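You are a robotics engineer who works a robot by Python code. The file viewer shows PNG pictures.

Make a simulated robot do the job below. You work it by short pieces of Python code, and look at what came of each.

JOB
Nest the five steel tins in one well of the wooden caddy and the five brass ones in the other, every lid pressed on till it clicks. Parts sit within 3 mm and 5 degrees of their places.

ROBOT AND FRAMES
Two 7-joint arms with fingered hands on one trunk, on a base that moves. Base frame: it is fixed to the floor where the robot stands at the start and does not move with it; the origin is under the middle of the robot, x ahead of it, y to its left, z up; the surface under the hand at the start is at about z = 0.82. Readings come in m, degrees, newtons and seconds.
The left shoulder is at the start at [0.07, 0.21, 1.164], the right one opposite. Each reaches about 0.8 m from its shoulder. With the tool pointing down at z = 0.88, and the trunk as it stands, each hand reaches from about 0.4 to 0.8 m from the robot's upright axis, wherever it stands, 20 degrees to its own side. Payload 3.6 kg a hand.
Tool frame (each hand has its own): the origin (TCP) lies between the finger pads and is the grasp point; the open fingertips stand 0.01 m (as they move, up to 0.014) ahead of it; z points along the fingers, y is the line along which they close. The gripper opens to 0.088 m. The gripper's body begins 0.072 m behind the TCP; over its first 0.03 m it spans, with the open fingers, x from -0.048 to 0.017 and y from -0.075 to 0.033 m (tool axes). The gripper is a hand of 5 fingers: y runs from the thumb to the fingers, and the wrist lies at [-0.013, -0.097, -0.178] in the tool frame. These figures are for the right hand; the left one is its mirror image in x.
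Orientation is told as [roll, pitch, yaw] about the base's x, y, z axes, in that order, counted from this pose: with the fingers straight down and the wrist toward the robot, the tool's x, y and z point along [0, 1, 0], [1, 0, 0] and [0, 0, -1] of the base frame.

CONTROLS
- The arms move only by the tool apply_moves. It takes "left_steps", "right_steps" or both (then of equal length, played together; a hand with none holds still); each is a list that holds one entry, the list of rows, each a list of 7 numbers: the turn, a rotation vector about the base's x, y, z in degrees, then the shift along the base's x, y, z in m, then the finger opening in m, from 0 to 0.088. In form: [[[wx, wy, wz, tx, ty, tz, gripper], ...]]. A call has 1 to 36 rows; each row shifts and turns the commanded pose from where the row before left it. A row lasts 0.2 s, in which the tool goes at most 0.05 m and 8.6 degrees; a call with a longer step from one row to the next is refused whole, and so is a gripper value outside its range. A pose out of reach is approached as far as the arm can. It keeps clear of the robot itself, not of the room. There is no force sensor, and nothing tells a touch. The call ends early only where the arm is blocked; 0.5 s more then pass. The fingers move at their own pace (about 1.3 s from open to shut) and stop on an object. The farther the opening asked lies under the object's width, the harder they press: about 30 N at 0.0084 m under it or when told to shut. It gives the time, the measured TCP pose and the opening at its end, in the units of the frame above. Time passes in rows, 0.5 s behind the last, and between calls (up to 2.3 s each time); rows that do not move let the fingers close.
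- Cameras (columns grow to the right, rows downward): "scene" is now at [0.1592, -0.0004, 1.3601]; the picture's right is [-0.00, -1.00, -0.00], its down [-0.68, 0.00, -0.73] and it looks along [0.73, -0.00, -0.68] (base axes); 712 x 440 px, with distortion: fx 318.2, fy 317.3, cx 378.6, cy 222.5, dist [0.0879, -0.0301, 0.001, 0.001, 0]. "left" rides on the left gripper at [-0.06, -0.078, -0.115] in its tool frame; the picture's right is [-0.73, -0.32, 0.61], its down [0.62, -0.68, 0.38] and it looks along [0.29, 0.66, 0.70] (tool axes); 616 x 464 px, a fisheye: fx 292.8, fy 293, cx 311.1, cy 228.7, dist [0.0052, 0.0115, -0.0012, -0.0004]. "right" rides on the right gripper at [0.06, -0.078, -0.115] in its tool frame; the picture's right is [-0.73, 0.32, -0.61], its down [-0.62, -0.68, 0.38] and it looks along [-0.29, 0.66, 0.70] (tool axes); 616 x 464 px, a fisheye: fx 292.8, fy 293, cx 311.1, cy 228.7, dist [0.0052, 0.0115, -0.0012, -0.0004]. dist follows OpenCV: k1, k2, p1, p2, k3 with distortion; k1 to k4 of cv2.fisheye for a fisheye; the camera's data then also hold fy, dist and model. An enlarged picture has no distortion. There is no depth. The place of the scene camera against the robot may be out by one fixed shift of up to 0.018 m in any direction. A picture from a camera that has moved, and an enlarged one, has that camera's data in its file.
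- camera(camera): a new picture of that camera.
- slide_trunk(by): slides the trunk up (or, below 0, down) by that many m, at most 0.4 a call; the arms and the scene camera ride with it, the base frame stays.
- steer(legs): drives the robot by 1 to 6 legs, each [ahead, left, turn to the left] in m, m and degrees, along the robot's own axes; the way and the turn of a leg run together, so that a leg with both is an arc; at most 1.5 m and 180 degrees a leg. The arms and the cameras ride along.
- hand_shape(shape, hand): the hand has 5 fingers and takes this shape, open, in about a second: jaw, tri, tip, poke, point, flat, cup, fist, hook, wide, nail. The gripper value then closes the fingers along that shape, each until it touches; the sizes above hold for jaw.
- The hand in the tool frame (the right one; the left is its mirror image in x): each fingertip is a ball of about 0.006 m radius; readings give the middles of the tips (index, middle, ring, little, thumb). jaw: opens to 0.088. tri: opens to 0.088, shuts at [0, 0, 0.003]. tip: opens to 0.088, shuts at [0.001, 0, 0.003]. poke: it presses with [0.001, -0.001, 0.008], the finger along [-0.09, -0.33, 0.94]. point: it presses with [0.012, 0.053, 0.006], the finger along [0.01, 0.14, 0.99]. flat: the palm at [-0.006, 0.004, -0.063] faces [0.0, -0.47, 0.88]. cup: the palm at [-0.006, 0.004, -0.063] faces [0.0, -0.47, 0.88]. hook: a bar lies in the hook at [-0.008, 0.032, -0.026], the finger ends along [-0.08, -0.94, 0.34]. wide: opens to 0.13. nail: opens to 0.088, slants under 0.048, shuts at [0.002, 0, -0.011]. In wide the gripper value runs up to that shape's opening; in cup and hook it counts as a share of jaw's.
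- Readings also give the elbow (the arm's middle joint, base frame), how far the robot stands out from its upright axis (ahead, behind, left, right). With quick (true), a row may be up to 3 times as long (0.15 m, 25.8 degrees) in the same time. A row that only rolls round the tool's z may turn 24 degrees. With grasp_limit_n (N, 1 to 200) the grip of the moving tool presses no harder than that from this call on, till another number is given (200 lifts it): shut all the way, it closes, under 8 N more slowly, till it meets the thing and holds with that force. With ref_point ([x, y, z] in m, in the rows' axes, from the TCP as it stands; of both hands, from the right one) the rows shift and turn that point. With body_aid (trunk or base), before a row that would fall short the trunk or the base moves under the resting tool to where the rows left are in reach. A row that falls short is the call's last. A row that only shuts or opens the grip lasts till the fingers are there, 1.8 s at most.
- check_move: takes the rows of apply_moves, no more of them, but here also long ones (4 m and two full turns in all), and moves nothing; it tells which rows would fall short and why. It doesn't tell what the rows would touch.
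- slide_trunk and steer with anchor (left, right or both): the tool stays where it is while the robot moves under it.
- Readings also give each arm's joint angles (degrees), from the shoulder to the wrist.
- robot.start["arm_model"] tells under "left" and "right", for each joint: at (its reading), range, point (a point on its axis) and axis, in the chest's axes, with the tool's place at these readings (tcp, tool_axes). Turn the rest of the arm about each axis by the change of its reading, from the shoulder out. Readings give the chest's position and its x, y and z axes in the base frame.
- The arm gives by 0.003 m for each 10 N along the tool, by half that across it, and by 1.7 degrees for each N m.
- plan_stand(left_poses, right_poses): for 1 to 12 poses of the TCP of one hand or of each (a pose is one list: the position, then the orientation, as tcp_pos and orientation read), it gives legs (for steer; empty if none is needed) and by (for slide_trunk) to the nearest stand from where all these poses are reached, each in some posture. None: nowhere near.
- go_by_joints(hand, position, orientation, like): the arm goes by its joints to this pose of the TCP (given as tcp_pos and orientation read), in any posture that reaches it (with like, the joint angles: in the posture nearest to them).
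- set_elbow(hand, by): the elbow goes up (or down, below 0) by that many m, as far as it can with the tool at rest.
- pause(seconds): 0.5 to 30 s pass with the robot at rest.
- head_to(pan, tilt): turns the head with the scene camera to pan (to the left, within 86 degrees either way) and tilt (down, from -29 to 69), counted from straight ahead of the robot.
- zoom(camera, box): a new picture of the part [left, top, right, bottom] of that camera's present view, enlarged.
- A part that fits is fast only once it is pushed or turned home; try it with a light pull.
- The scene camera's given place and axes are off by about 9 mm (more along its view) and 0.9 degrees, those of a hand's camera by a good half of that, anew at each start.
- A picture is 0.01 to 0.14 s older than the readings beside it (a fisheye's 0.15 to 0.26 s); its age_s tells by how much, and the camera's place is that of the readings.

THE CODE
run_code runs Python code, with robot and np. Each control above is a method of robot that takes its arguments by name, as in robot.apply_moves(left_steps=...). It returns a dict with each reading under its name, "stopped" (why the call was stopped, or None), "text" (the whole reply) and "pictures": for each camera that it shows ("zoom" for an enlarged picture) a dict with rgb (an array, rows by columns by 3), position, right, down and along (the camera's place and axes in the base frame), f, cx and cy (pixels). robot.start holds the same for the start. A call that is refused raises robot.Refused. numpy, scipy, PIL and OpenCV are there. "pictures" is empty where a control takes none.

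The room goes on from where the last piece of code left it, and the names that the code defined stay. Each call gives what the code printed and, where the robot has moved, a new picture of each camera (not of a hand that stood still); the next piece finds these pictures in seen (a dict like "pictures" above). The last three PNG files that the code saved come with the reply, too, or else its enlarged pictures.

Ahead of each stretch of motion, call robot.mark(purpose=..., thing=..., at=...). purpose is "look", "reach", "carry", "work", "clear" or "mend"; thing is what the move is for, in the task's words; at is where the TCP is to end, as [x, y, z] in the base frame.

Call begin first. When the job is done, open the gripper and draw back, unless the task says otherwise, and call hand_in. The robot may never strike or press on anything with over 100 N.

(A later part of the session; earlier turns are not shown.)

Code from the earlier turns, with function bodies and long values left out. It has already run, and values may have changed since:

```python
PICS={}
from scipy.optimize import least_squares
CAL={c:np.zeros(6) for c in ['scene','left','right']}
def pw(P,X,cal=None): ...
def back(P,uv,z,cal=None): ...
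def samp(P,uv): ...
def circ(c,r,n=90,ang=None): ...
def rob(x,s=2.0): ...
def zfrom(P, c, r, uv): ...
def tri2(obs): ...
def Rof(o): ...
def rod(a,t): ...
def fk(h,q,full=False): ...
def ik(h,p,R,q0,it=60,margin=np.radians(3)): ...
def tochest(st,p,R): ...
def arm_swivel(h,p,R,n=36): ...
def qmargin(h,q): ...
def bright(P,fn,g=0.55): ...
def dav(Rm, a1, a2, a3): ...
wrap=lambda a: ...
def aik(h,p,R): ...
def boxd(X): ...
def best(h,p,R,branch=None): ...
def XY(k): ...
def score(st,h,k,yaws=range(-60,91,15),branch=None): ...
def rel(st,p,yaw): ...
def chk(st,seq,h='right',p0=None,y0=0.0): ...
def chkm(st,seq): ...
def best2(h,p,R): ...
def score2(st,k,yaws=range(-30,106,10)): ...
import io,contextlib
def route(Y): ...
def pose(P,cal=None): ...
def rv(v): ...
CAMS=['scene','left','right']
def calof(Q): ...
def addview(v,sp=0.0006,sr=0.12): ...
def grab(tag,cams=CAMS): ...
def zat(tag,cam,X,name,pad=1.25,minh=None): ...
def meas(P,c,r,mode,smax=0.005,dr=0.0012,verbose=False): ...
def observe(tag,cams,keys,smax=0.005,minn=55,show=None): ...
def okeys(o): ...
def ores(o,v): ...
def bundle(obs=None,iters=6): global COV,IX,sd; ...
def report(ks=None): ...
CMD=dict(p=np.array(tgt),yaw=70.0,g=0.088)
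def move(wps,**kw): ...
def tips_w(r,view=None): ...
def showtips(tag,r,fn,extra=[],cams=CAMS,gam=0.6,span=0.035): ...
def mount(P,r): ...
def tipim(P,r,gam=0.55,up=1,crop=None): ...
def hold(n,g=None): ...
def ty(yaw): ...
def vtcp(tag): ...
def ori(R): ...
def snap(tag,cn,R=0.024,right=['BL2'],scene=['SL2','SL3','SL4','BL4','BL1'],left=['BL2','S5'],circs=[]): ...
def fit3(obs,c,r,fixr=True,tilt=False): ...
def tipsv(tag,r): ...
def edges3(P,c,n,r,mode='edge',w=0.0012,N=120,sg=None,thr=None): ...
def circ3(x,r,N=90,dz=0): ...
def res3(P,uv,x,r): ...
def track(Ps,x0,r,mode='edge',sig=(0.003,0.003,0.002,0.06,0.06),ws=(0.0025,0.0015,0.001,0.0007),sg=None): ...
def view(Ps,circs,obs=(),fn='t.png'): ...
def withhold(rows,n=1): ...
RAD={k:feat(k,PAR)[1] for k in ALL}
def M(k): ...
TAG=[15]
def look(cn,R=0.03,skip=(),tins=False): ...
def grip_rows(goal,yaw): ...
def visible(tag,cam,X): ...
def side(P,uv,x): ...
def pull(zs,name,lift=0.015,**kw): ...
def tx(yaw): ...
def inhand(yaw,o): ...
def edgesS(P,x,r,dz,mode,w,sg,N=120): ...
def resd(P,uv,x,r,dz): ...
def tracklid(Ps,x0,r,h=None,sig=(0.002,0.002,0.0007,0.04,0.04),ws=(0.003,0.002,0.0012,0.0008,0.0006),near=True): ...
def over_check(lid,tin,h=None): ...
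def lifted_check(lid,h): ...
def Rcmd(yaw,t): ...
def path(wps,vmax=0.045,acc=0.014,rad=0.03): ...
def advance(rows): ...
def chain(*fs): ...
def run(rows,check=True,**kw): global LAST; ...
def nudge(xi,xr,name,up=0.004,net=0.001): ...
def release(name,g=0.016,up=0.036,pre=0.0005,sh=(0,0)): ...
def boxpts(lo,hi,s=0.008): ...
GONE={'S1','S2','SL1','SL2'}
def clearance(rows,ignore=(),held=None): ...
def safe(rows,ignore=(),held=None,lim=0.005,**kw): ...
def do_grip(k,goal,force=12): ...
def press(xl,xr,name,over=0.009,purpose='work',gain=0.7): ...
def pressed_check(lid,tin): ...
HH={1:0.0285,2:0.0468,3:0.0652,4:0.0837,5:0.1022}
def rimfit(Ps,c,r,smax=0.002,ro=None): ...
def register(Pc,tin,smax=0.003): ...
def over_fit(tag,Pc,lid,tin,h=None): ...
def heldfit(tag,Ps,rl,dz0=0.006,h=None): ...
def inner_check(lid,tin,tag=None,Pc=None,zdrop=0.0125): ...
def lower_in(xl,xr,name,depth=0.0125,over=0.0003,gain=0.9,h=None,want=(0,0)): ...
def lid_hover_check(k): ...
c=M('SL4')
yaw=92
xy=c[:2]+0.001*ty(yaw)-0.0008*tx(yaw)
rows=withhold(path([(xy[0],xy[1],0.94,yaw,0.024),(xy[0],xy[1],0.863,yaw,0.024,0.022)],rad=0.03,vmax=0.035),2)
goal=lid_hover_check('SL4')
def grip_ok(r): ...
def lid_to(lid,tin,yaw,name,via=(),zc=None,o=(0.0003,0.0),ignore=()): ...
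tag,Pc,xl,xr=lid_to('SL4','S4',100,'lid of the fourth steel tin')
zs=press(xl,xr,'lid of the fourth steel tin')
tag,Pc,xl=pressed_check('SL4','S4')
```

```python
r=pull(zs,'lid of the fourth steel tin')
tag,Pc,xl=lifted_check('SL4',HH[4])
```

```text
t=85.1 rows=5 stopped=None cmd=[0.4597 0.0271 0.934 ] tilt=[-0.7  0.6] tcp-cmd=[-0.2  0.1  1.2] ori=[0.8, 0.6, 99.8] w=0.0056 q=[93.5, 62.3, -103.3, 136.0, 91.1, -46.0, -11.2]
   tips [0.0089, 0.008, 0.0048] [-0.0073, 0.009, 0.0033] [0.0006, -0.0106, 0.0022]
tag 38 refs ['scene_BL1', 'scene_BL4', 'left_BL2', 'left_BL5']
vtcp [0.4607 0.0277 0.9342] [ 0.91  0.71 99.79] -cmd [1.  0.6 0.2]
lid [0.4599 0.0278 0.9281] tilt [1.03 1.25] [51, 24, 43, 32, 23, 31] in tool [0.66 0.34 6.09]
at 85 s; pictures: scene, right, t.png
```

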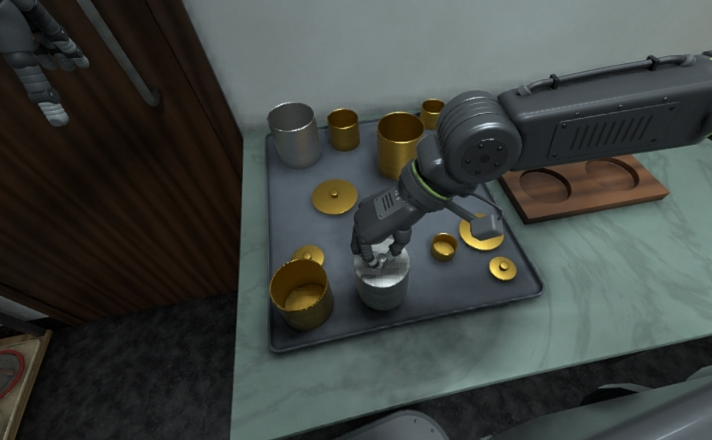

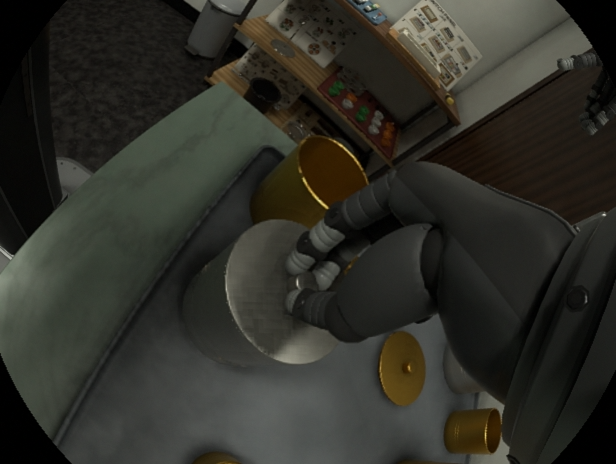

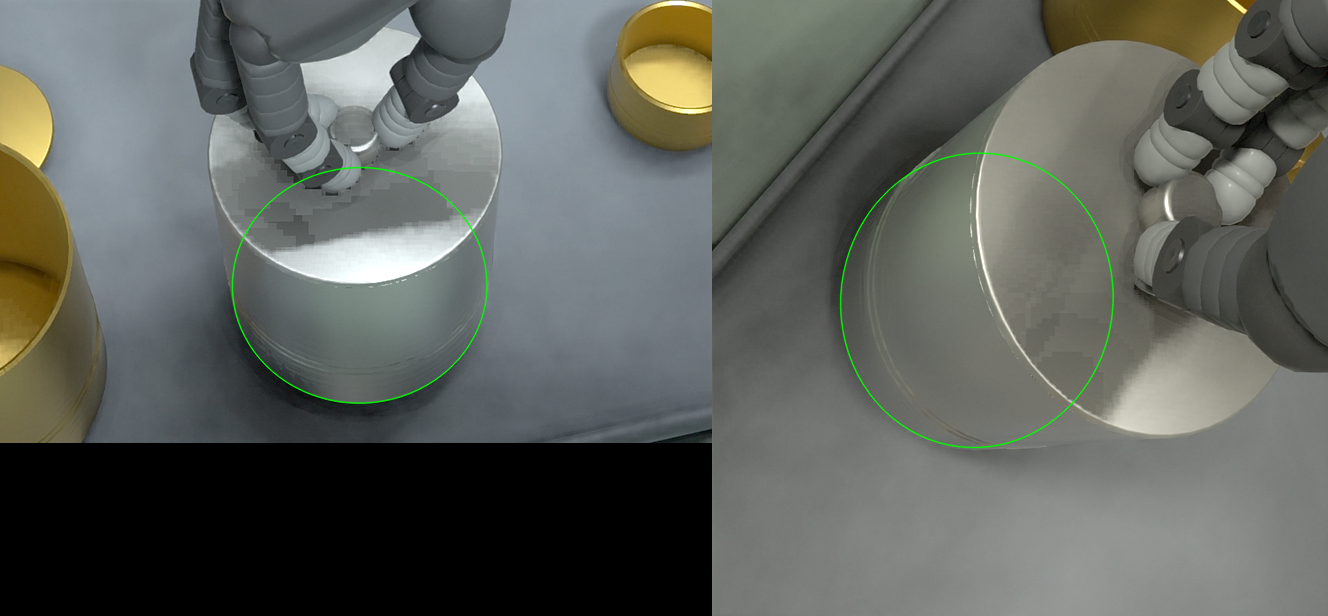

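```python
GONE.add('S4')
c=M('S5'); p=CMD['p']; yaw=42; xy=c[:2]-inhand(yaw,(0.0005,0.0003))
zh=c[2]+0.012+HH[4]+0.006
robot.mark(purpose='carry',thing='fourth steel tin',at=[float(xy[0]),float(xy[1]),0.925])
rows=withhold(path([(p[0]+0.03,p[1]+0.005,0.97,96,0.0,0.025,(0,0)),(0.65,0.125,zh+0.008,66,0.0),(xy[0],xy[1],zh+0.008,yaw,0.0,0.03),(xy[0],xy[1],zh,yaw,0,0.008)],rad=[0.03,0.06,0.006],acc=0.009,vmax=0.036),2)
r=safe(rows,[],held=(RAD['SL4'],HH[4]))
tag,Pc,xl,xr=over_check('SL4','S5',HH[4])
```

```text
clear mm [('S5', 14), ('wall', 36), ('B4', 40), ('B3', 60)]
t=89.5 rows=18 stopped=None cmd=[0.7884 0.194  1.033 ] tilt=[-0.  0.] tcp-cmd=[ 0.4  0.3 -0.5] ori=[0.2, 0.1, 42.0] w=0.0061 q=[98.3, 12.8, -97.5, 50.2, 90.5, -54.8, 15.7]
   tips [0.0092, 0.0076, 0.0031] [-0.0073, 0.009, 0.0033] [0.0006, -0.0106, 0.0022]
tag 39 refs ['scene_SL5', 'scene_BL1', 'scene_BL4', 'left_BL2', 'left_BL5']
vtcp [0.7896 0.1949 1.0339] [ 0.19  0.04 42.07] -cmd [1.2 0.9 0.9]
   scene rim vs map [-0.3  0.1  0. ] [24, 21]
   left rim vs map [-0.5  0.5  0.1] [53, 51]
   right rim vs map [-0.   1.7  0. ] [18, 26]
   vtcp-cmd [1.2 0.9 0.9]
lid [0.7904 0.1955 1.0276] tilt [-3.34 -2.92] [12, 2, 17, 3, 3, 26, 8, 10] in tool [-0.05  1.    6.26]
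lid-rim [ 2.63  0.48 96.29]
bottom-rim [ 7.49  4.73 12.84]
at 90 s; pictures: scene, right, t.png
```

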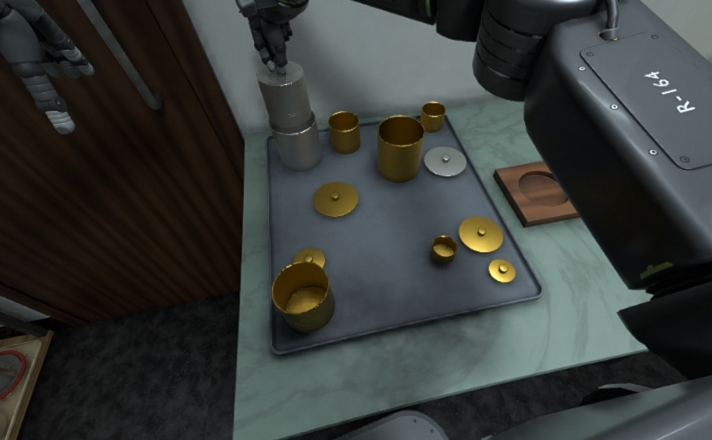

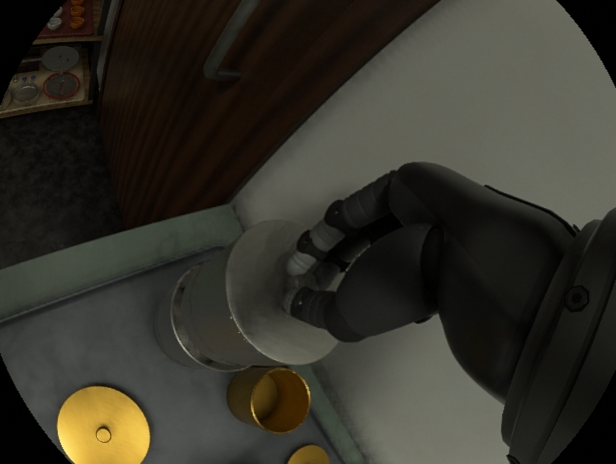

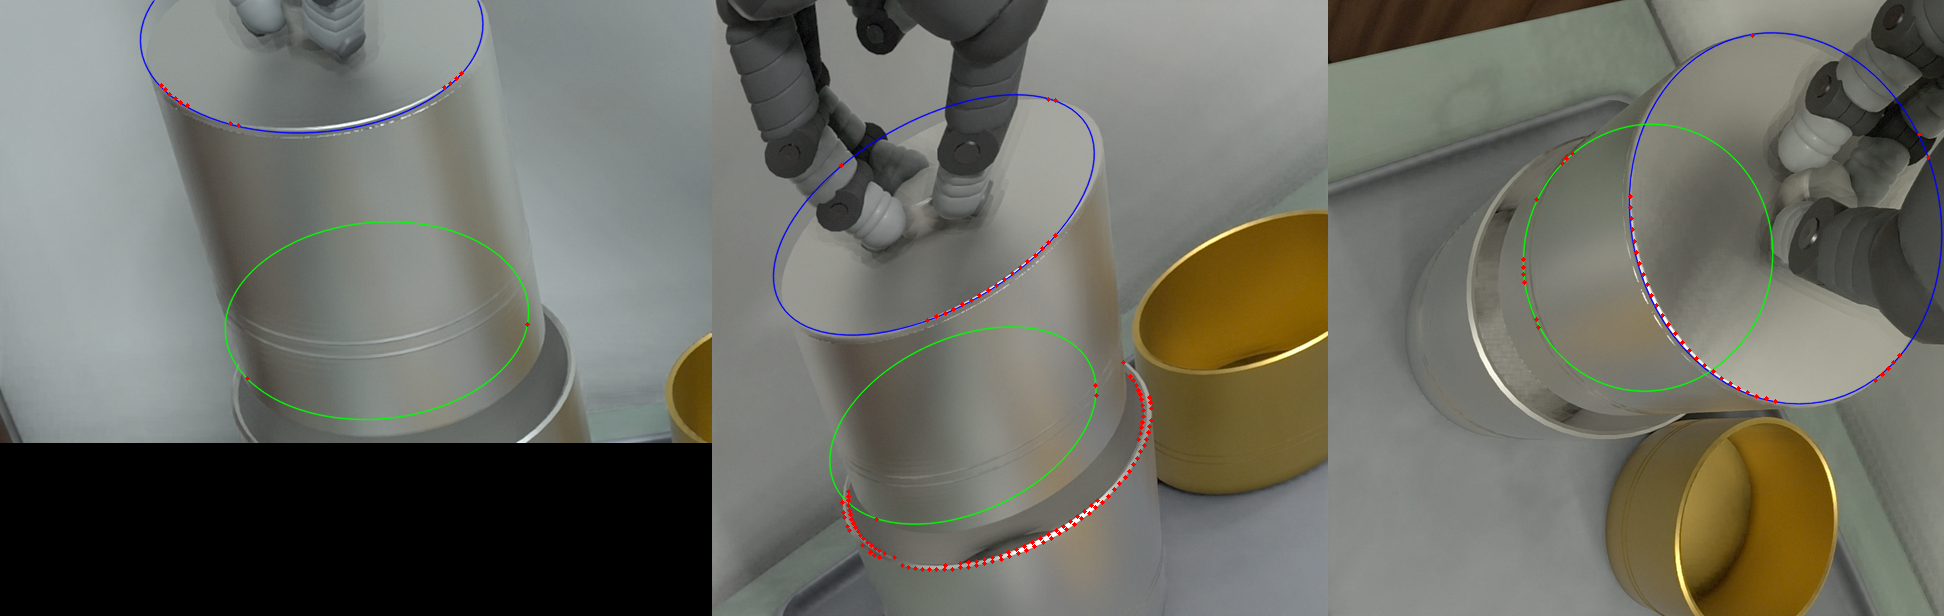

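```python
def register(Pc,tin,smax=0.003,minn=38):
    c=M(tin); fits={}
    for cam,P in Pc.items():
        try:
            with contextlib.redirect_stdout(io.StringIO()): x,o=rimfit([P],c,RAD[tin],smax)
        except ValueError: continue
        fits[cam]=(x,o); print('  ',cam,'rim vs map',((x[:3]-c)*1000).round(1),[len(a[1]) for a in o])
    good={k:v for k,v in fits.items() if sum(len(a[1]) for a in v[1])>minn}
    ref=good['scene'][0] if 'scene' in good else np.r_[c,0,0]; ref=ref.copy(); ref[2]=c[2]
    for cam,(x,o) in good.items():
        v=Pc[cam]['view']; CAL[v]=CAL[v].copy(); CAL[v][3:]+=ref[:3]-x[:3]
    return ref,sum([v[1] for v in good.values()],[])
def zooms(tag,c,R,name,dz=(0.012,-0.005)):
    out={}
    for cam in CAMS:
        X=np.vstack([circ(c+[0,0,dz[0]],R,12),circ(c+[0,0,dz[1]],R,12)])
        if visible(tag,cam,X)>=0.6: out[cam]=zat(tag,cam,X,f'{tag}_{cam}_{name}',pad=1.0,minh=14)
    return out
def tracknest(Pt,Pb,x0,r,h,sig=(0.002,0.002,0.001,0.03,0.03)):
    x=np.array(x0,float); x0=x.copy(); sig=np.array(sig)
    for it,w in enumerate((0.003,0.002,0.002,0.0012,0.0008,0.0006)):
        ob=[]
        for P in Pt:
            a,q,s=edgesS(P,x,r-0.0003,0,'ridge',w,3.0); k=s>0.25
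            if k.any(): k&=q>max(0.4,0.3*np.percentile(q[k],90)); ob.append((P,a[k],r-0.0003,0))
            if it>0: a,q,s=edgesS(P,x,r,0,'any',w,1.5); k=(s<0.0)&(q>0.8); ob.append((P,a[k],r,0))
        if it>0:
            for P in Pb:
                a,q,s=edgesS(P,x,r,-h+0.0005,'any',w*1.3,2.0); k=(s>0.1)&(q>0.4); ob.append((P,a[k],r,-h+0.0005))
        ob=[o for o in ob if len(o[1])>3]; sg=sig.copy()
        if it==0: sg[3:]=1e-4
        def f(y):
            e=np.concatenate([resd(P,uv,y,q,dz) for P,uv,q,dz in ob]); s=max(0.15,w*150)
            return np.r_[np.sign(e)*np.sqrt(np.log1p((e/s)**2))*0.5,(y-x0)/sg]
        x=least_squares(f,x,x_scale=[0.001]*3+[0.01]*2).x
    return x,[(P,uv[np.abs(resd(P,uv,x,q,dz))<0.3]) for P,uv,q,dz in ob]
def nest_fit(tag,lid,tin,h,regf=None):
    c=M(tin); Pb=zooms(tag,c,RAD[tin]+0.006,'b',dz=(0.018,-0.004)); xr,orr=(regf or register)(Pb,tin)
    pt,Rt=vtcp(tag); print('   vtcp-cmd',((pt-CMD['p'])*1000).round(1)); Pt=zooms(tag,pt-[0,0,0.006],RAD[lid]+0.005,'t',dz=(0.006,-0.004))
    p0=0.5*(pt+CMD['p'])
    xl,ol=tracknest(list(Pt.values()),list(Pb.values()),np.r_[p0+Rt@[0,0,0.0058],0,0],RAD[lid],h)
    print('lid',xl[:3],'tilt',np.degrees(xl[3:]).round(2),[len(o[1]) for o in ol],'in tool',(Rt.T@(xl[:3]-pt)*1000).round(2))
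    print('lid-rim',((xl-xr)[:3]*1000).round(2),'bottom-rim',((circ3(xl,0,1,dz=-h)[0]-xr[:3])*1000).round(2))
    cs=[(circ3(xl,RAD[lid]),(0,0,255)),(circ3(xl,RAD[lid],dz=-h+0.0005),(0,255,0))]
    view(list(Pt.values()),cs[:1],ol,'t1.png'); view(list(Pb.values()),cs[1:],ol+orr,'t2.png')
    return xl,xr
xl,xr=nest_fit(tag,'SL4','S5',HH[4])
```

```text
scene rim vs map [-0.4  0.2  0.1] [57, 63]
   left rim vs map [-0.7  0.5  0.2] [62, 50]
   right rim vs map [0.6 1.7 0.1] [43, 23]
   vtcp-cmd [ 0.2 -0.6  0.8]
lid [0.7885 0.1941 1.0262] tilt [ 1.17 -0.49] [19, 4, 23, 23, 25, 2, 34, 51, 41] in tool [0.49 0.49 7.55]
lid-rim [ 0.74 -0.65 94.91] bottom-rim [-0.97  0.07 11.23]
at 90 s; pictures: t1.png, t2.png
```

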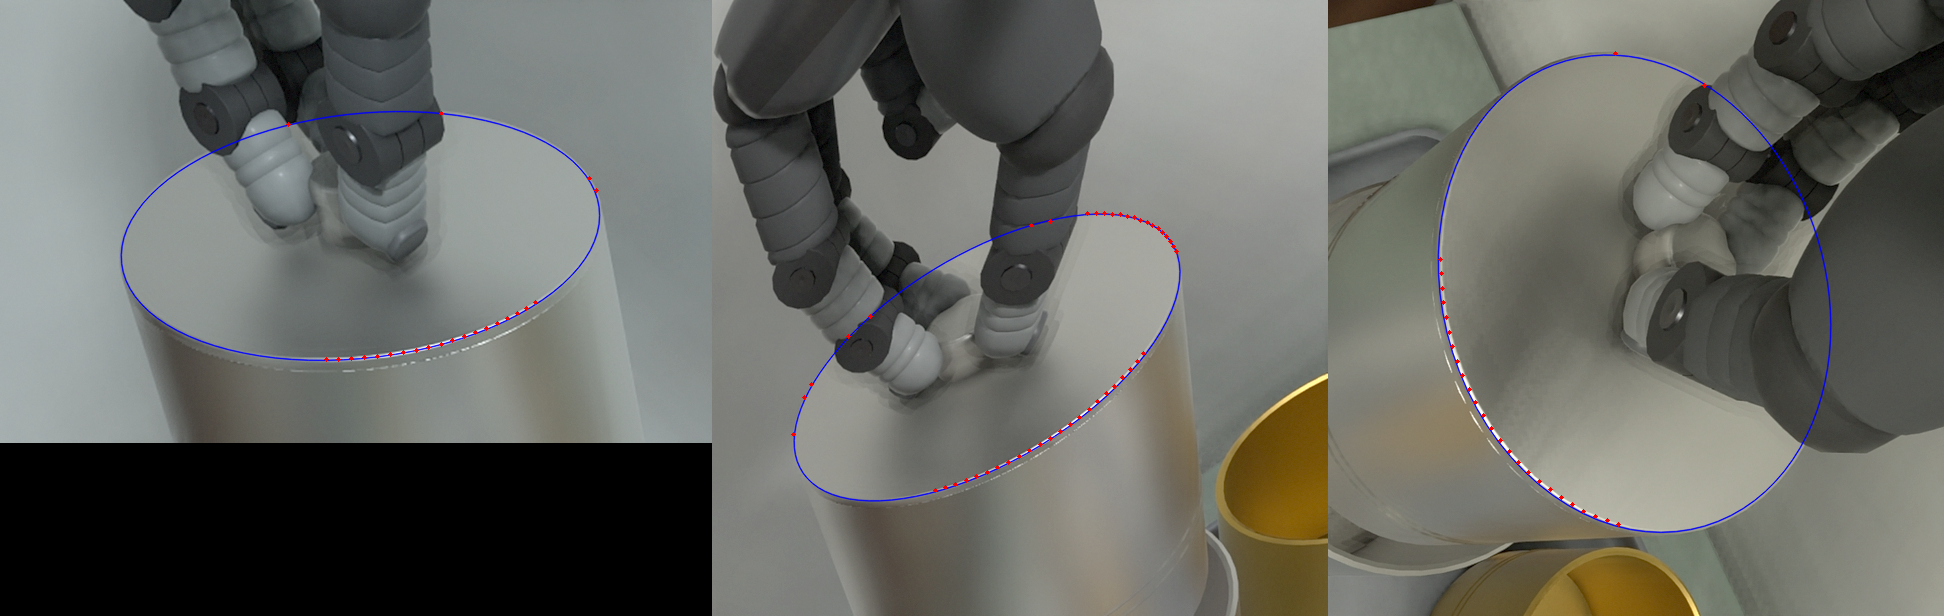

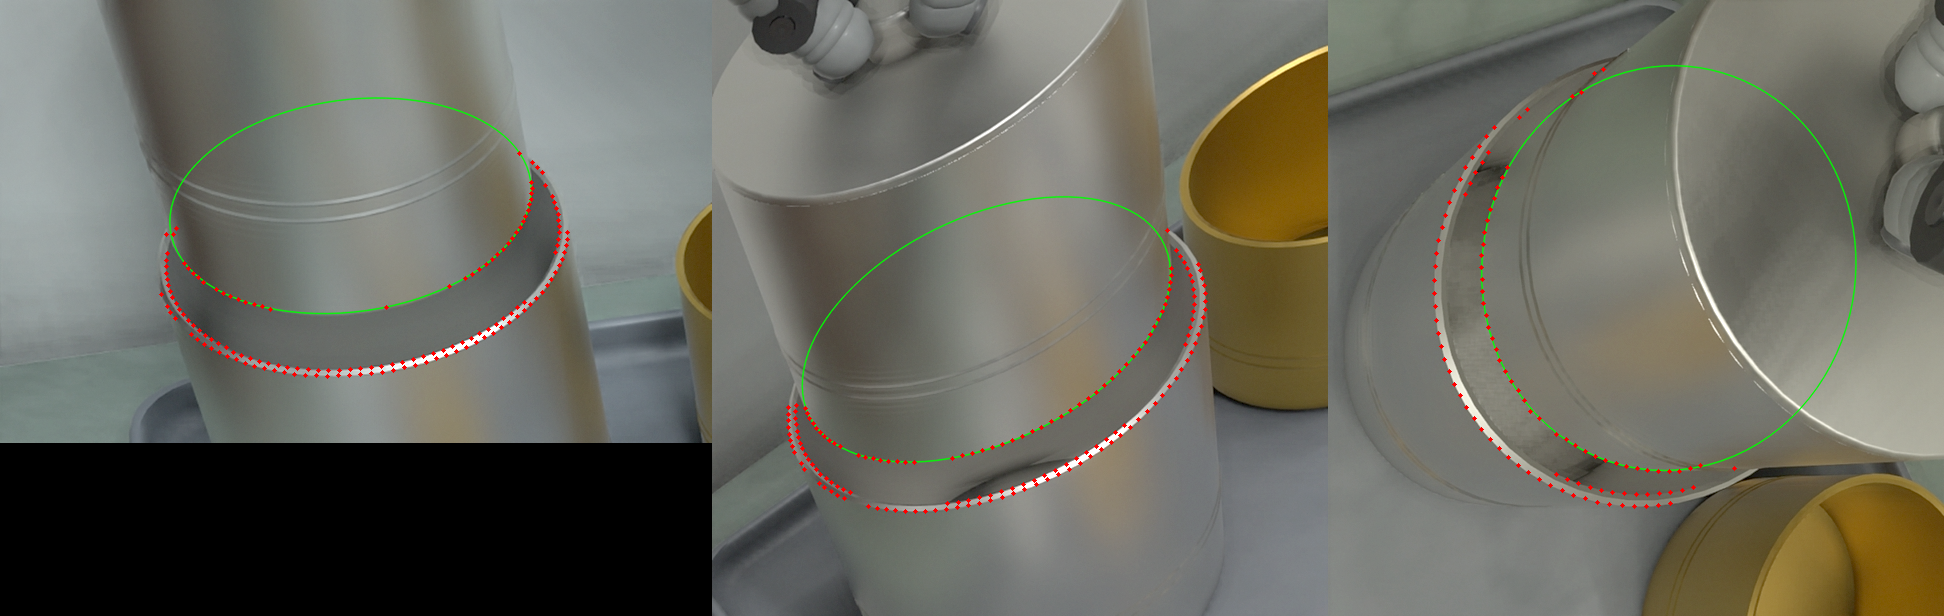

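```python
r=lower_in(xl,xr,'fourth steel tin',h=HH[4],over=0.0)
tag,Pc,xi,xr=inner_check('SL4','S5')
```

```text
t=92.0 rows=11 stopped=None cmd=[0.7876 0.1946 0.9256] tilt=[-0.4 -1.1] tcp-cmd=[0.1 0.1 1.1] ori=[-0.9, -0.2, 42.0] w=0.006 q=[88.7, 12.5, -101.5, 50.9, 83.5, -44.3, 19.8]
   tips [0.0092, 0.0076, 0.0031] [-0.0073, 0.009, 0.0033] [0.0014, -0.0103, 0.0024]
tag 40 refs ['scene_SL5', 'scene_BL1', 'scene_BL4', 'left_BL2', 'left_BL5']
vtcp [0.7871 0.1943 0.9265] [-0.93 -0.25 42.  ] -cmd [-0.5 -0.3  1. ]
   scene rim vs map [-0.5 -0.1  0.2] [61, 57]
   left rim vs map [-0.6  0.5  0.2] [65, 68]
   right rim vs map [-1.   0.4  0.4] [61, 60]
   vtcp-cmd [-0.  -0.8  0.6]
inner-rim [ -0.59  -0.07 -11.82] [-0.3  0.1] [18, 32, 22]
at 92 s; pictures: scene, right, t.png
```

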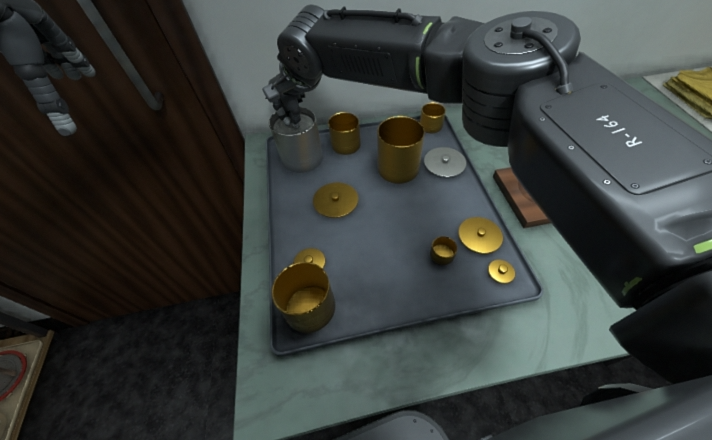

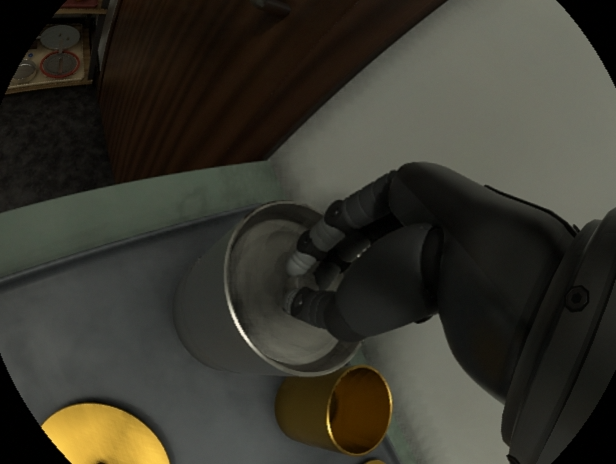

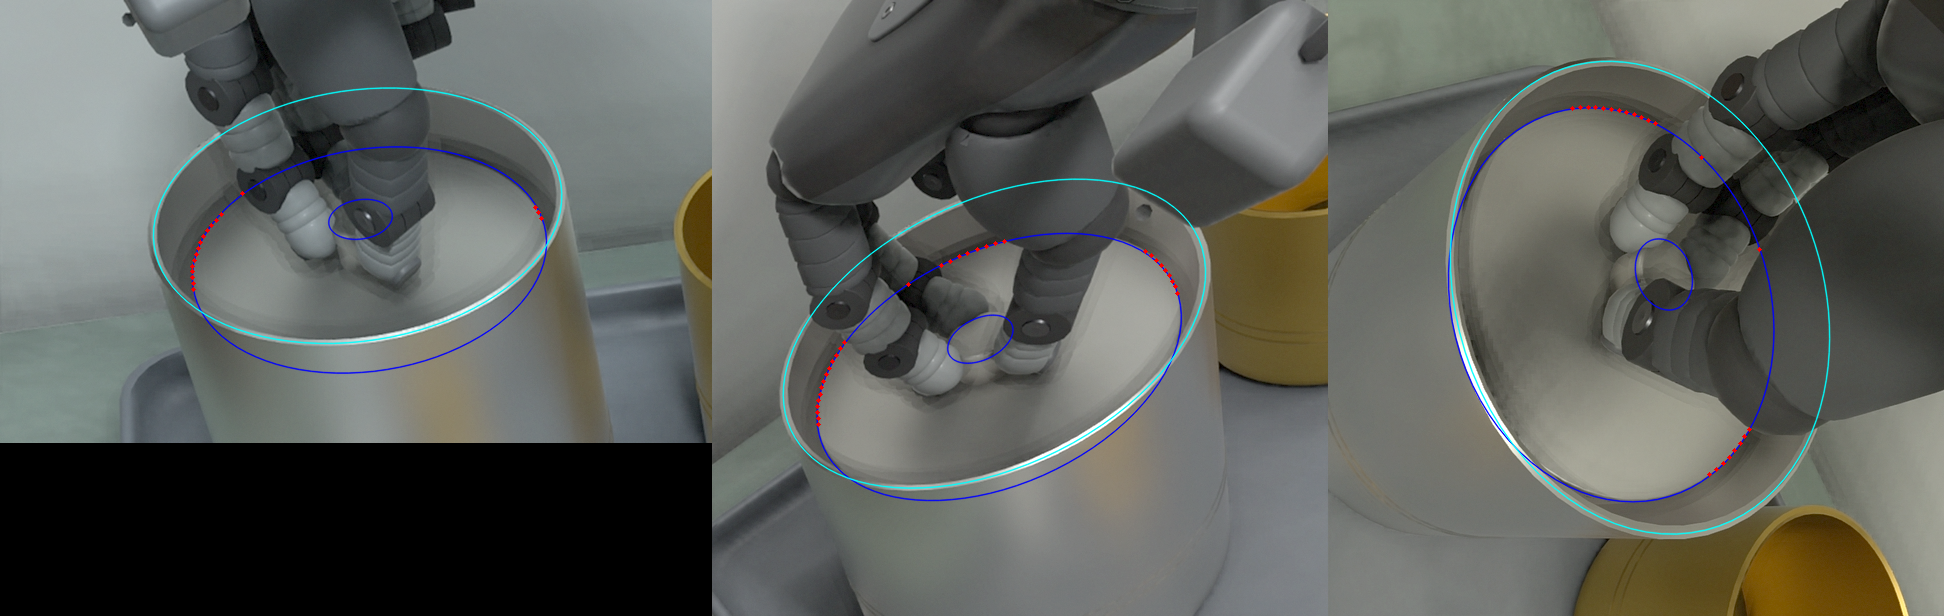

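```python
def release(name,g=0.016,up=0.036,pre=0.0005,sh=(0,0)):
    p=CMD['p'].copy(); yaw=CMD['yaw']
    robot.mark(purpose='clear',thing=name,at=[float(p[0]),float(p[1]),float(p[2]+up)])
    rows=chain(*([lambda:[[0.,0,0,0,0,pre,0.0]]] if pre else []),lambda:hold(1,g)+hold(1,g),
      lambda:path([(p[0]+sh[0],p[1]+sh[1],p[2]+0.012,yaw,g,0.007),(p[0]+sh[0],p[1]+sh[1],p[2]+up,yaw,g,0.02,(0,0))],rad=0.003),lambda:hold(1,g))
    return run(rows)
r=release('fourth steel tin',pre=0,up=0.040)
tag,Pc,xi,xr=inner_check('SL4','S5')
```

```text
t=94.6 rows=7 stopped=None cmd=[0.7876 0.1946 0.9656] tilt=[-0.  0.] tcp-cmd=[ 0.1  0.7 -0.5] ori=[-0.1, 0.2, 42.1] w=0.0168 q=[93.2, 12.8, -101.8, 51.2, 88.5, -47.6, 18.1]
   tips [0.0064, 0.014, 0.0029] [-0.0072, 0.0134, 0.0033] [0.0005, -0.015, 0.003]
tag 41 refs ['scene_SL5', 'scene_BL1', 'scene_BL4', 'left_BL2', 'left_BL5']
vtcp [0.7871 0.195  0.9657] [ 0.    0.11 42.01] -cmd [-0.6  0.4  0.1]
   scene rim vs map [-0.6 -0.1  0.3] [64, 60]
   left rim vs map [-0.6  0.4  0.4] [76, 76]
   right rim vs map [-1.2  0.8  0.3] [60, 42]
   vtcp-cmd [ 0.1 -0.5 -0.2]
inner-rim [ -1.42  -0.28 -12.19] [-0.  0.] [60, 54, 21]
at 95 s; pictures: scene, right, t.png
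```

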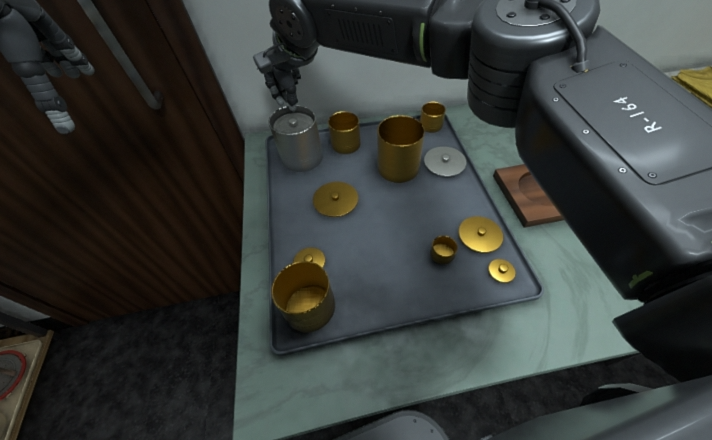

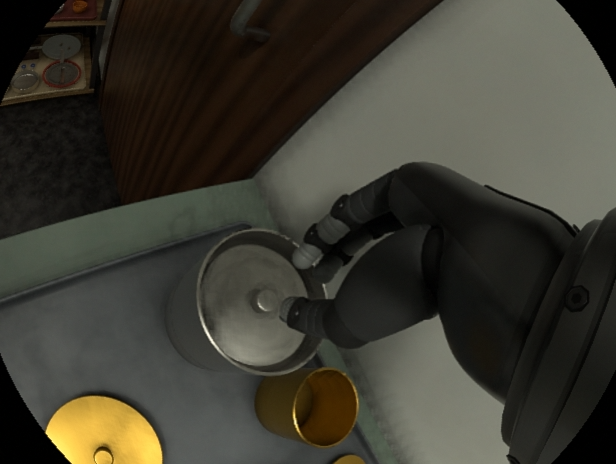

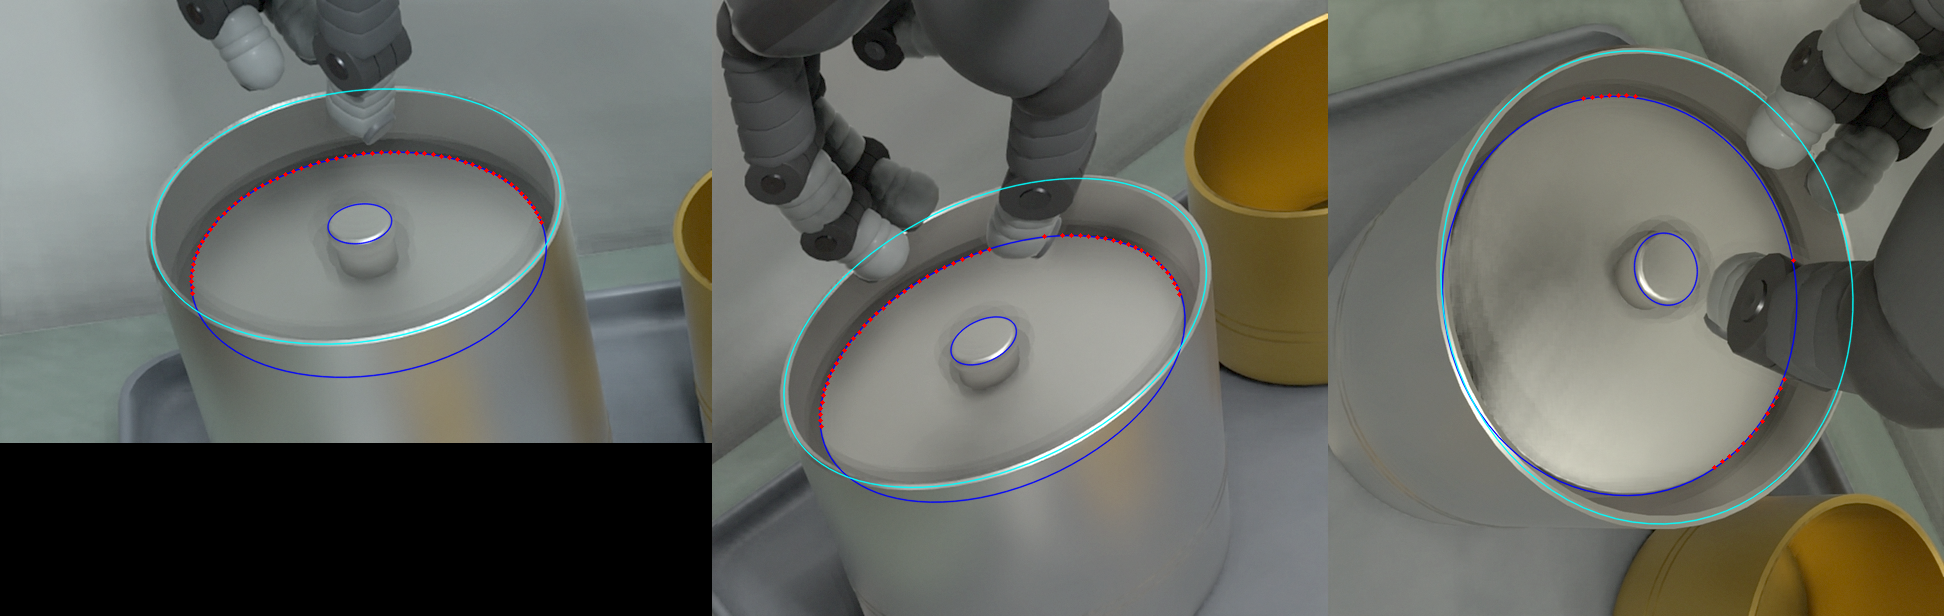

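```python
c=M('SL5'); yaw=42; xy=c[:2]+0.001*ty(yaw)-0.0008*tx(yaw)
rows=withhold(path([(xy[0],xy[1],0.962,yaw,0.024),(xy[0],xy[1],0.863,yaw,0.024,0.025)],rad=0.04,vmax=0.045),2)
clearance(chain(lambda:rows,lambda:path([(xy[0],xy[1],0.843,yaw,0.024)])),['SL5'])
robot.mark(purpose='reach',thing='lid of the largest steel tin',at=[float(xy[0]),float(xy[1]),0.844])
r=safe(rows,['SL5'])
goal=lid_hover_check('SL5')
```

```text
clear mm [('B5', 22), ('S5', 27), ('wall', 38), ('B2', 52)]
clear mm [('B5', 22), ('S5', 27), ('wall', 38), ('B2', 57)]
t=98.5 rows=15 stopped=None cmd=[ 0.7623 -0.1233  0.863 ] tilt=[ 0. -0.] tcp-cmd=[-1.2 -0.5 -0.9] ori=[0.0, 0.1, 42.1] w=0.0236 q=[86.1, 62.0, -106.9, 84.1, 92.3, -32.6, -3.3]
   tips [0.0074, 0.0179, 0.0032] [-0.0065, 0.0178, 0.0027] [0.0, -0.0192, 0.003]
tag 42 refs ['right_SL5', 'scene_SL5', 'scene_BL1', 'scene_BL4', 'left_BL2', 'left_BL5']
vtcp [ 0.761  -0.1255  0.8637] [ 0.    0.28 41.96] -cmd [-1.3 -2.2  0.7]
lid [ 0.7607 -0.1233  0.8374] [89, 95] vs map [-0.3 -0.   0.4] in tool [ 1.8  1.4 26.3]
goal [ 0.7624 -0.1212  0.8429]
at 99 s; pictures: scene, right, t.png
```

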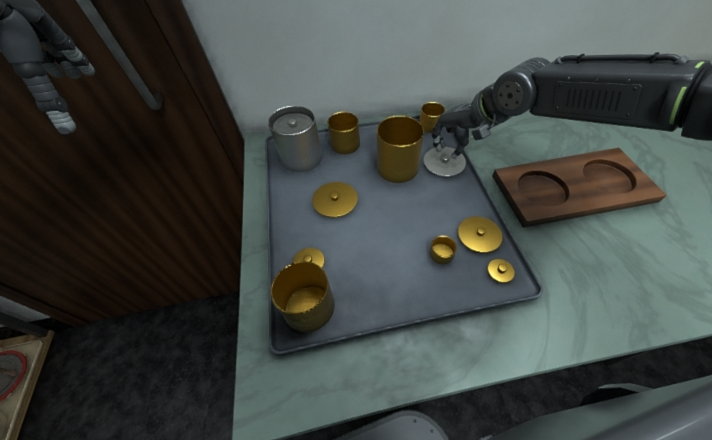

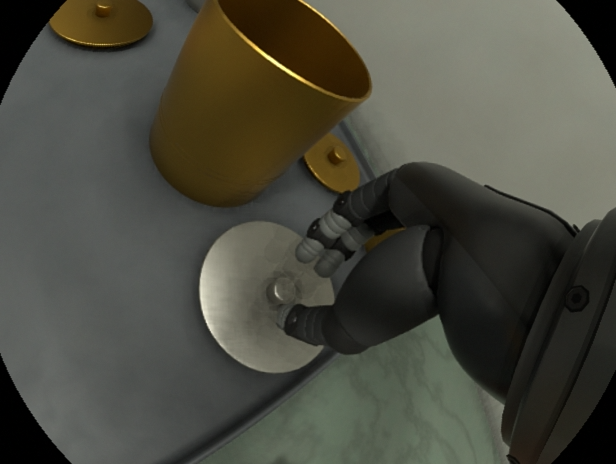

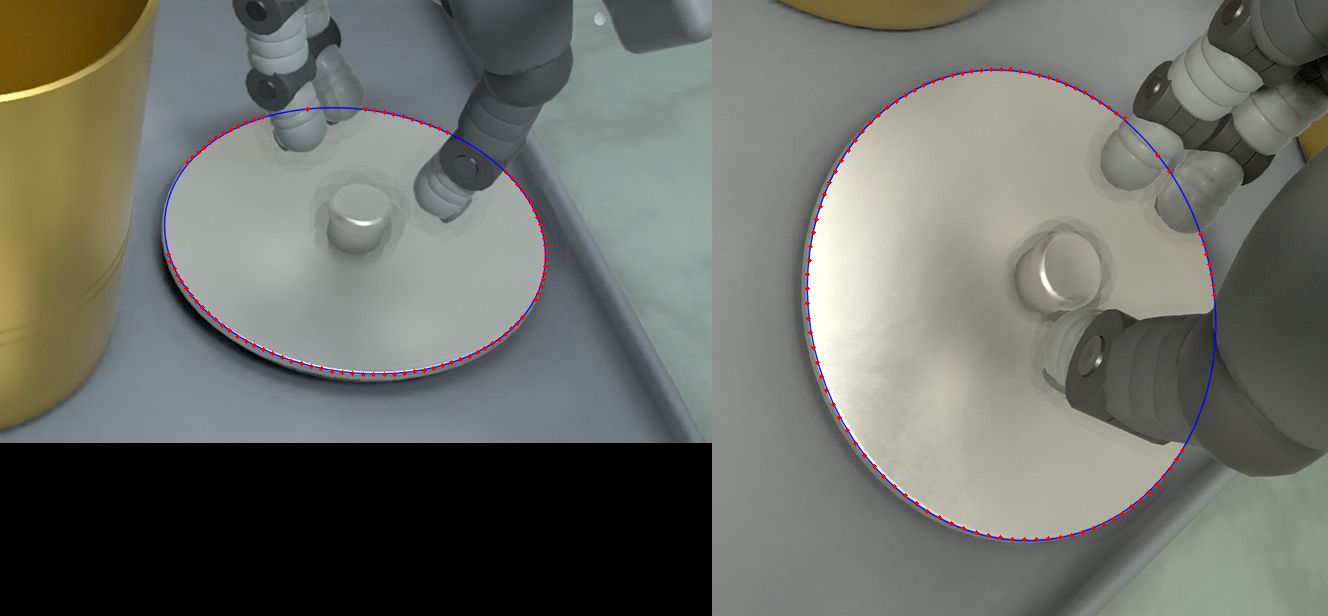

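```python
WP={}
for k,c0 in [('W1',np.array([0.668,-0.303,0.848])),('W2',np.array([0.692,-0.440,0.848]))]:
    P=zat(tag:=str(TAG[0]),'scene',circ(c0,0.06,12),f'{tag}_scene_{k}',pad=1.0)
    WP[k]=[P,PICS['0_scene_'+k],PICS['0_right_'+k]]+([PICS['0_left_W1']] if k=='W1' else [])
def wellscore(Ps,c,r):
    s=0
    for P in Ps:
        a=samp(P,pw(P,circ(c,r-0.0006))).mean(1); b=samp(P,pw(P,circ(c,r+0.0006))).mean(1); s+=np.minimum(np.nan_to_num(b-a),12).clip(-2).sum()
    return s
WELL={}
for k,c0 in [('W1',np.array([0.668,-0.303,0.848])),('W2',np.array([0.692,-0.440,0.848]))]:
    Ps=WP[k]; best=(-1e9,)
    for z in np.arange(0.842,0.856,0.001):
        g=back(Ps[0],pw(Ps[0],c0),z)[0]
        for dx in np.arange(-0.008,0.0081,0.001):
            for dy in np.arange(-0.008,0.0081,0.001):
                s=wellscore(Ps,g+[dx,dy,0],0.0478)
                if s>best[0]: best=(s,g+[dx,dy,0])
    x=np.r_[best[1],0,0]; rw=0.0478
    for w in (0.0015,0.001,0.0007):
        ob=[]
        for P in Ps:
            a,q,s=edgesS(P,x,rw,0,'any',w,2.0); ob.append((P,a[q>0.35]))
        def f(y):
            e=np.concatenate([res3(P,uv,np.r_[y[:3],0,0],y[3]) for P,uv in ob]); return np.sign(e)*np.sqrt(np.log1p((e/0.25)**2))
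        y=least_squares(f,np.r_[x[:3],rw],x_scale=0.001).x; x=np.r_[y[:3],0,0]; rw=y[3]
    print(k,x[:3],rw*2000,[len(o[1]) for o in ob]); WELL[k]=(x[:3].copy(),rw)
    view(Ps[:3],[(circ3(x,rw),(0,0,255)),(circ3(x,rw,dz=-0.014),(0,255,0))],[],f'w_{k}.png')
```

```text
W1 [ 0.6648 -0.3017  0.8475] 95.08023543750949 [109, 118, 117, 112]
W2 [ 0.6904 -0.4386  0.8479] 94.80334595468571 [115, 112, 75]
at 99 s; pictures: none, as the robot has not moved
```

View /workdir/runs/start0/w_W1.png

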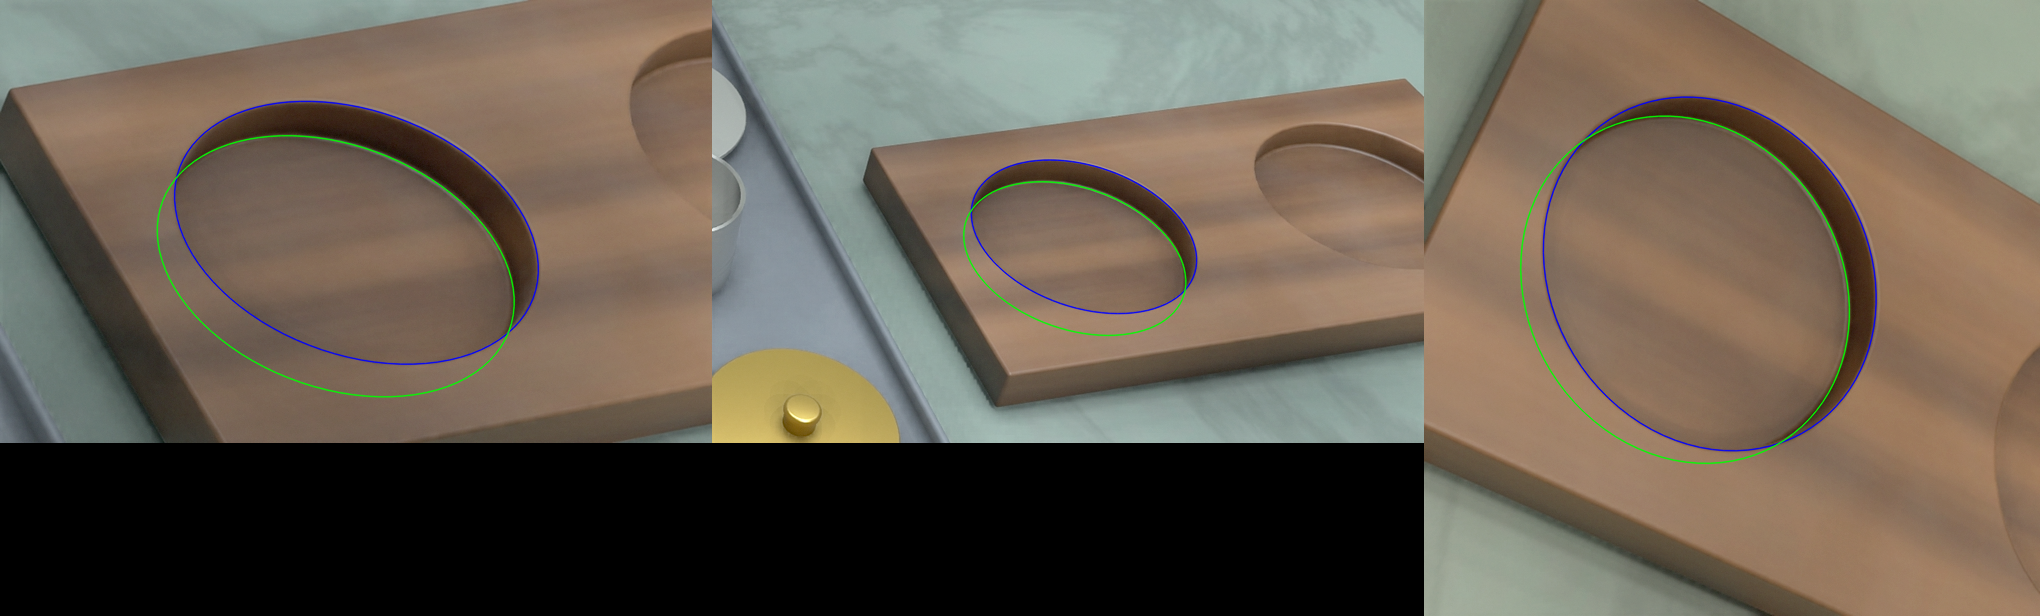

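View /workdir/runs/start0/w_W2.png

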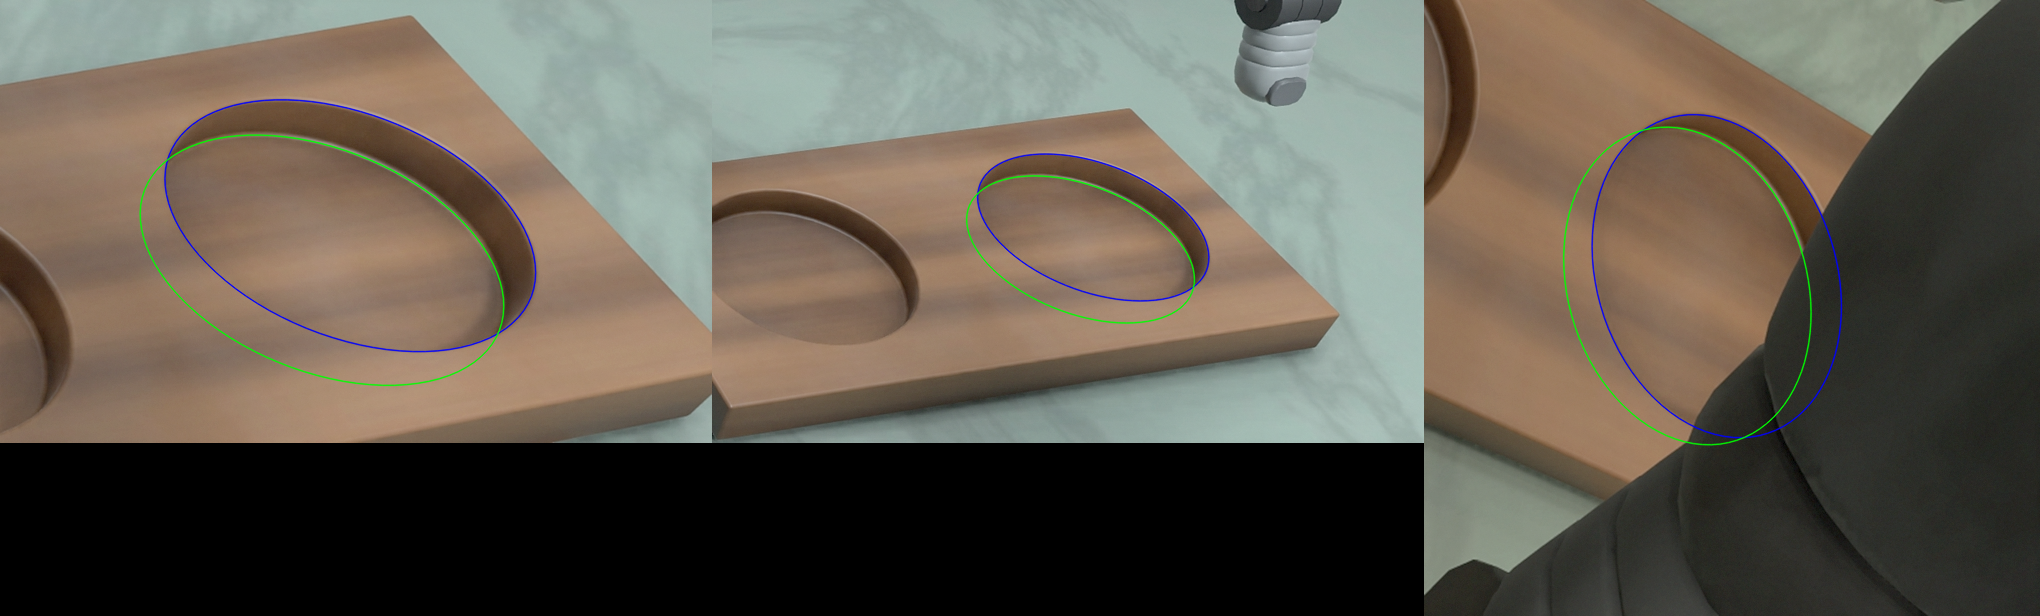

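```python
goal[2]=0.8432
xl=do_grip('SL5',goal,16)
assert grip_ok(LAST)
p=CMD['p']
tag,Pc,xl,xr=lid_to('SL5','S5',42,'lid of the largest steel tin',via=[(p[0],p[1]-0.004,0.968,42,0.0,0.03)],zc=0.966)
```

```text
t=100.9 rows=6 stopped=None cmd=[ 0.763  -0.1218  0.8432] tilt=[ 0. -0.] tcp-cmd=[-0.1 -1.3  0.3] ori=[0.0, 0.1, 42.1] w=0.0068 q=[83.5, 60.5, -106.8, 82.0, 92.4, -30.3, -4.0]
   tips [0.0075, 0.0095, 0.0037] [-0.0078, 0.0103, 0.0036] [0.0001, -0.009, 0.0024]
tag 43 refs ['scene_BL1', 'scene_BL4', 'left_BL2', 'left_BL5']
vtcp [ 0.7631 -0.1231  0.8427] [ 0.02  0.11 41.99] -cmd [ 0.2 -1.2 -0.5]
lid [ 0.7635 -0.1222  0.8364] tilt [0.22 0.14] [27, 19, 28, 25] in tool [0.38 0.9  6.33]
gap 18.9
clear mm [('S5', 11), ('B5', 12), ('wall', 36), ('B2', 51)]
t=105.4 rows=17 stopped=None cmd=[0.7885 0.1943 0.9523] tilt=[ 0. -0.] tcp-cmd=[0.8 0.9 0.9] ori=[-0.1, 0.1, 42.1] w=0.0072 q=[91.1, 12.5, -100.3, 50.1, 86.6, -47.2, 17.5]
   tips [0.0074, 0.0082, 0.004] [-0.0074, 0.0095, 0.0025] [0.0017, -0.009, 0.002]
tag 44 refs ['scene_BL1', 'scene_BL4', 'left_BL2', 'left_BL5']
vtcp [0.79   0.1949 0.9533] [-0.08  0.23 41.99] -cmd [1.5 0.6 1. ]
   scene rim vs map [-0.4  0.2  0.1] [52, 55]
   left rim vs map [-0.5  0.3  0. ] [57, 38]
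   right rim vs map [0.6 0.3 0. ] [41, 15]
   vtcp-cmd [0.5 0.6 1. ]
lid [0.7901 0.1958 0.9457] tilt [0.1  2.21] [18, 13, 10, 35, 22, 15] in tool [-0.1   1.48  7.54]
lid-rim [ 2.24  1.02 14.42]
at 105 s; pictures: scene, right, t.png
```

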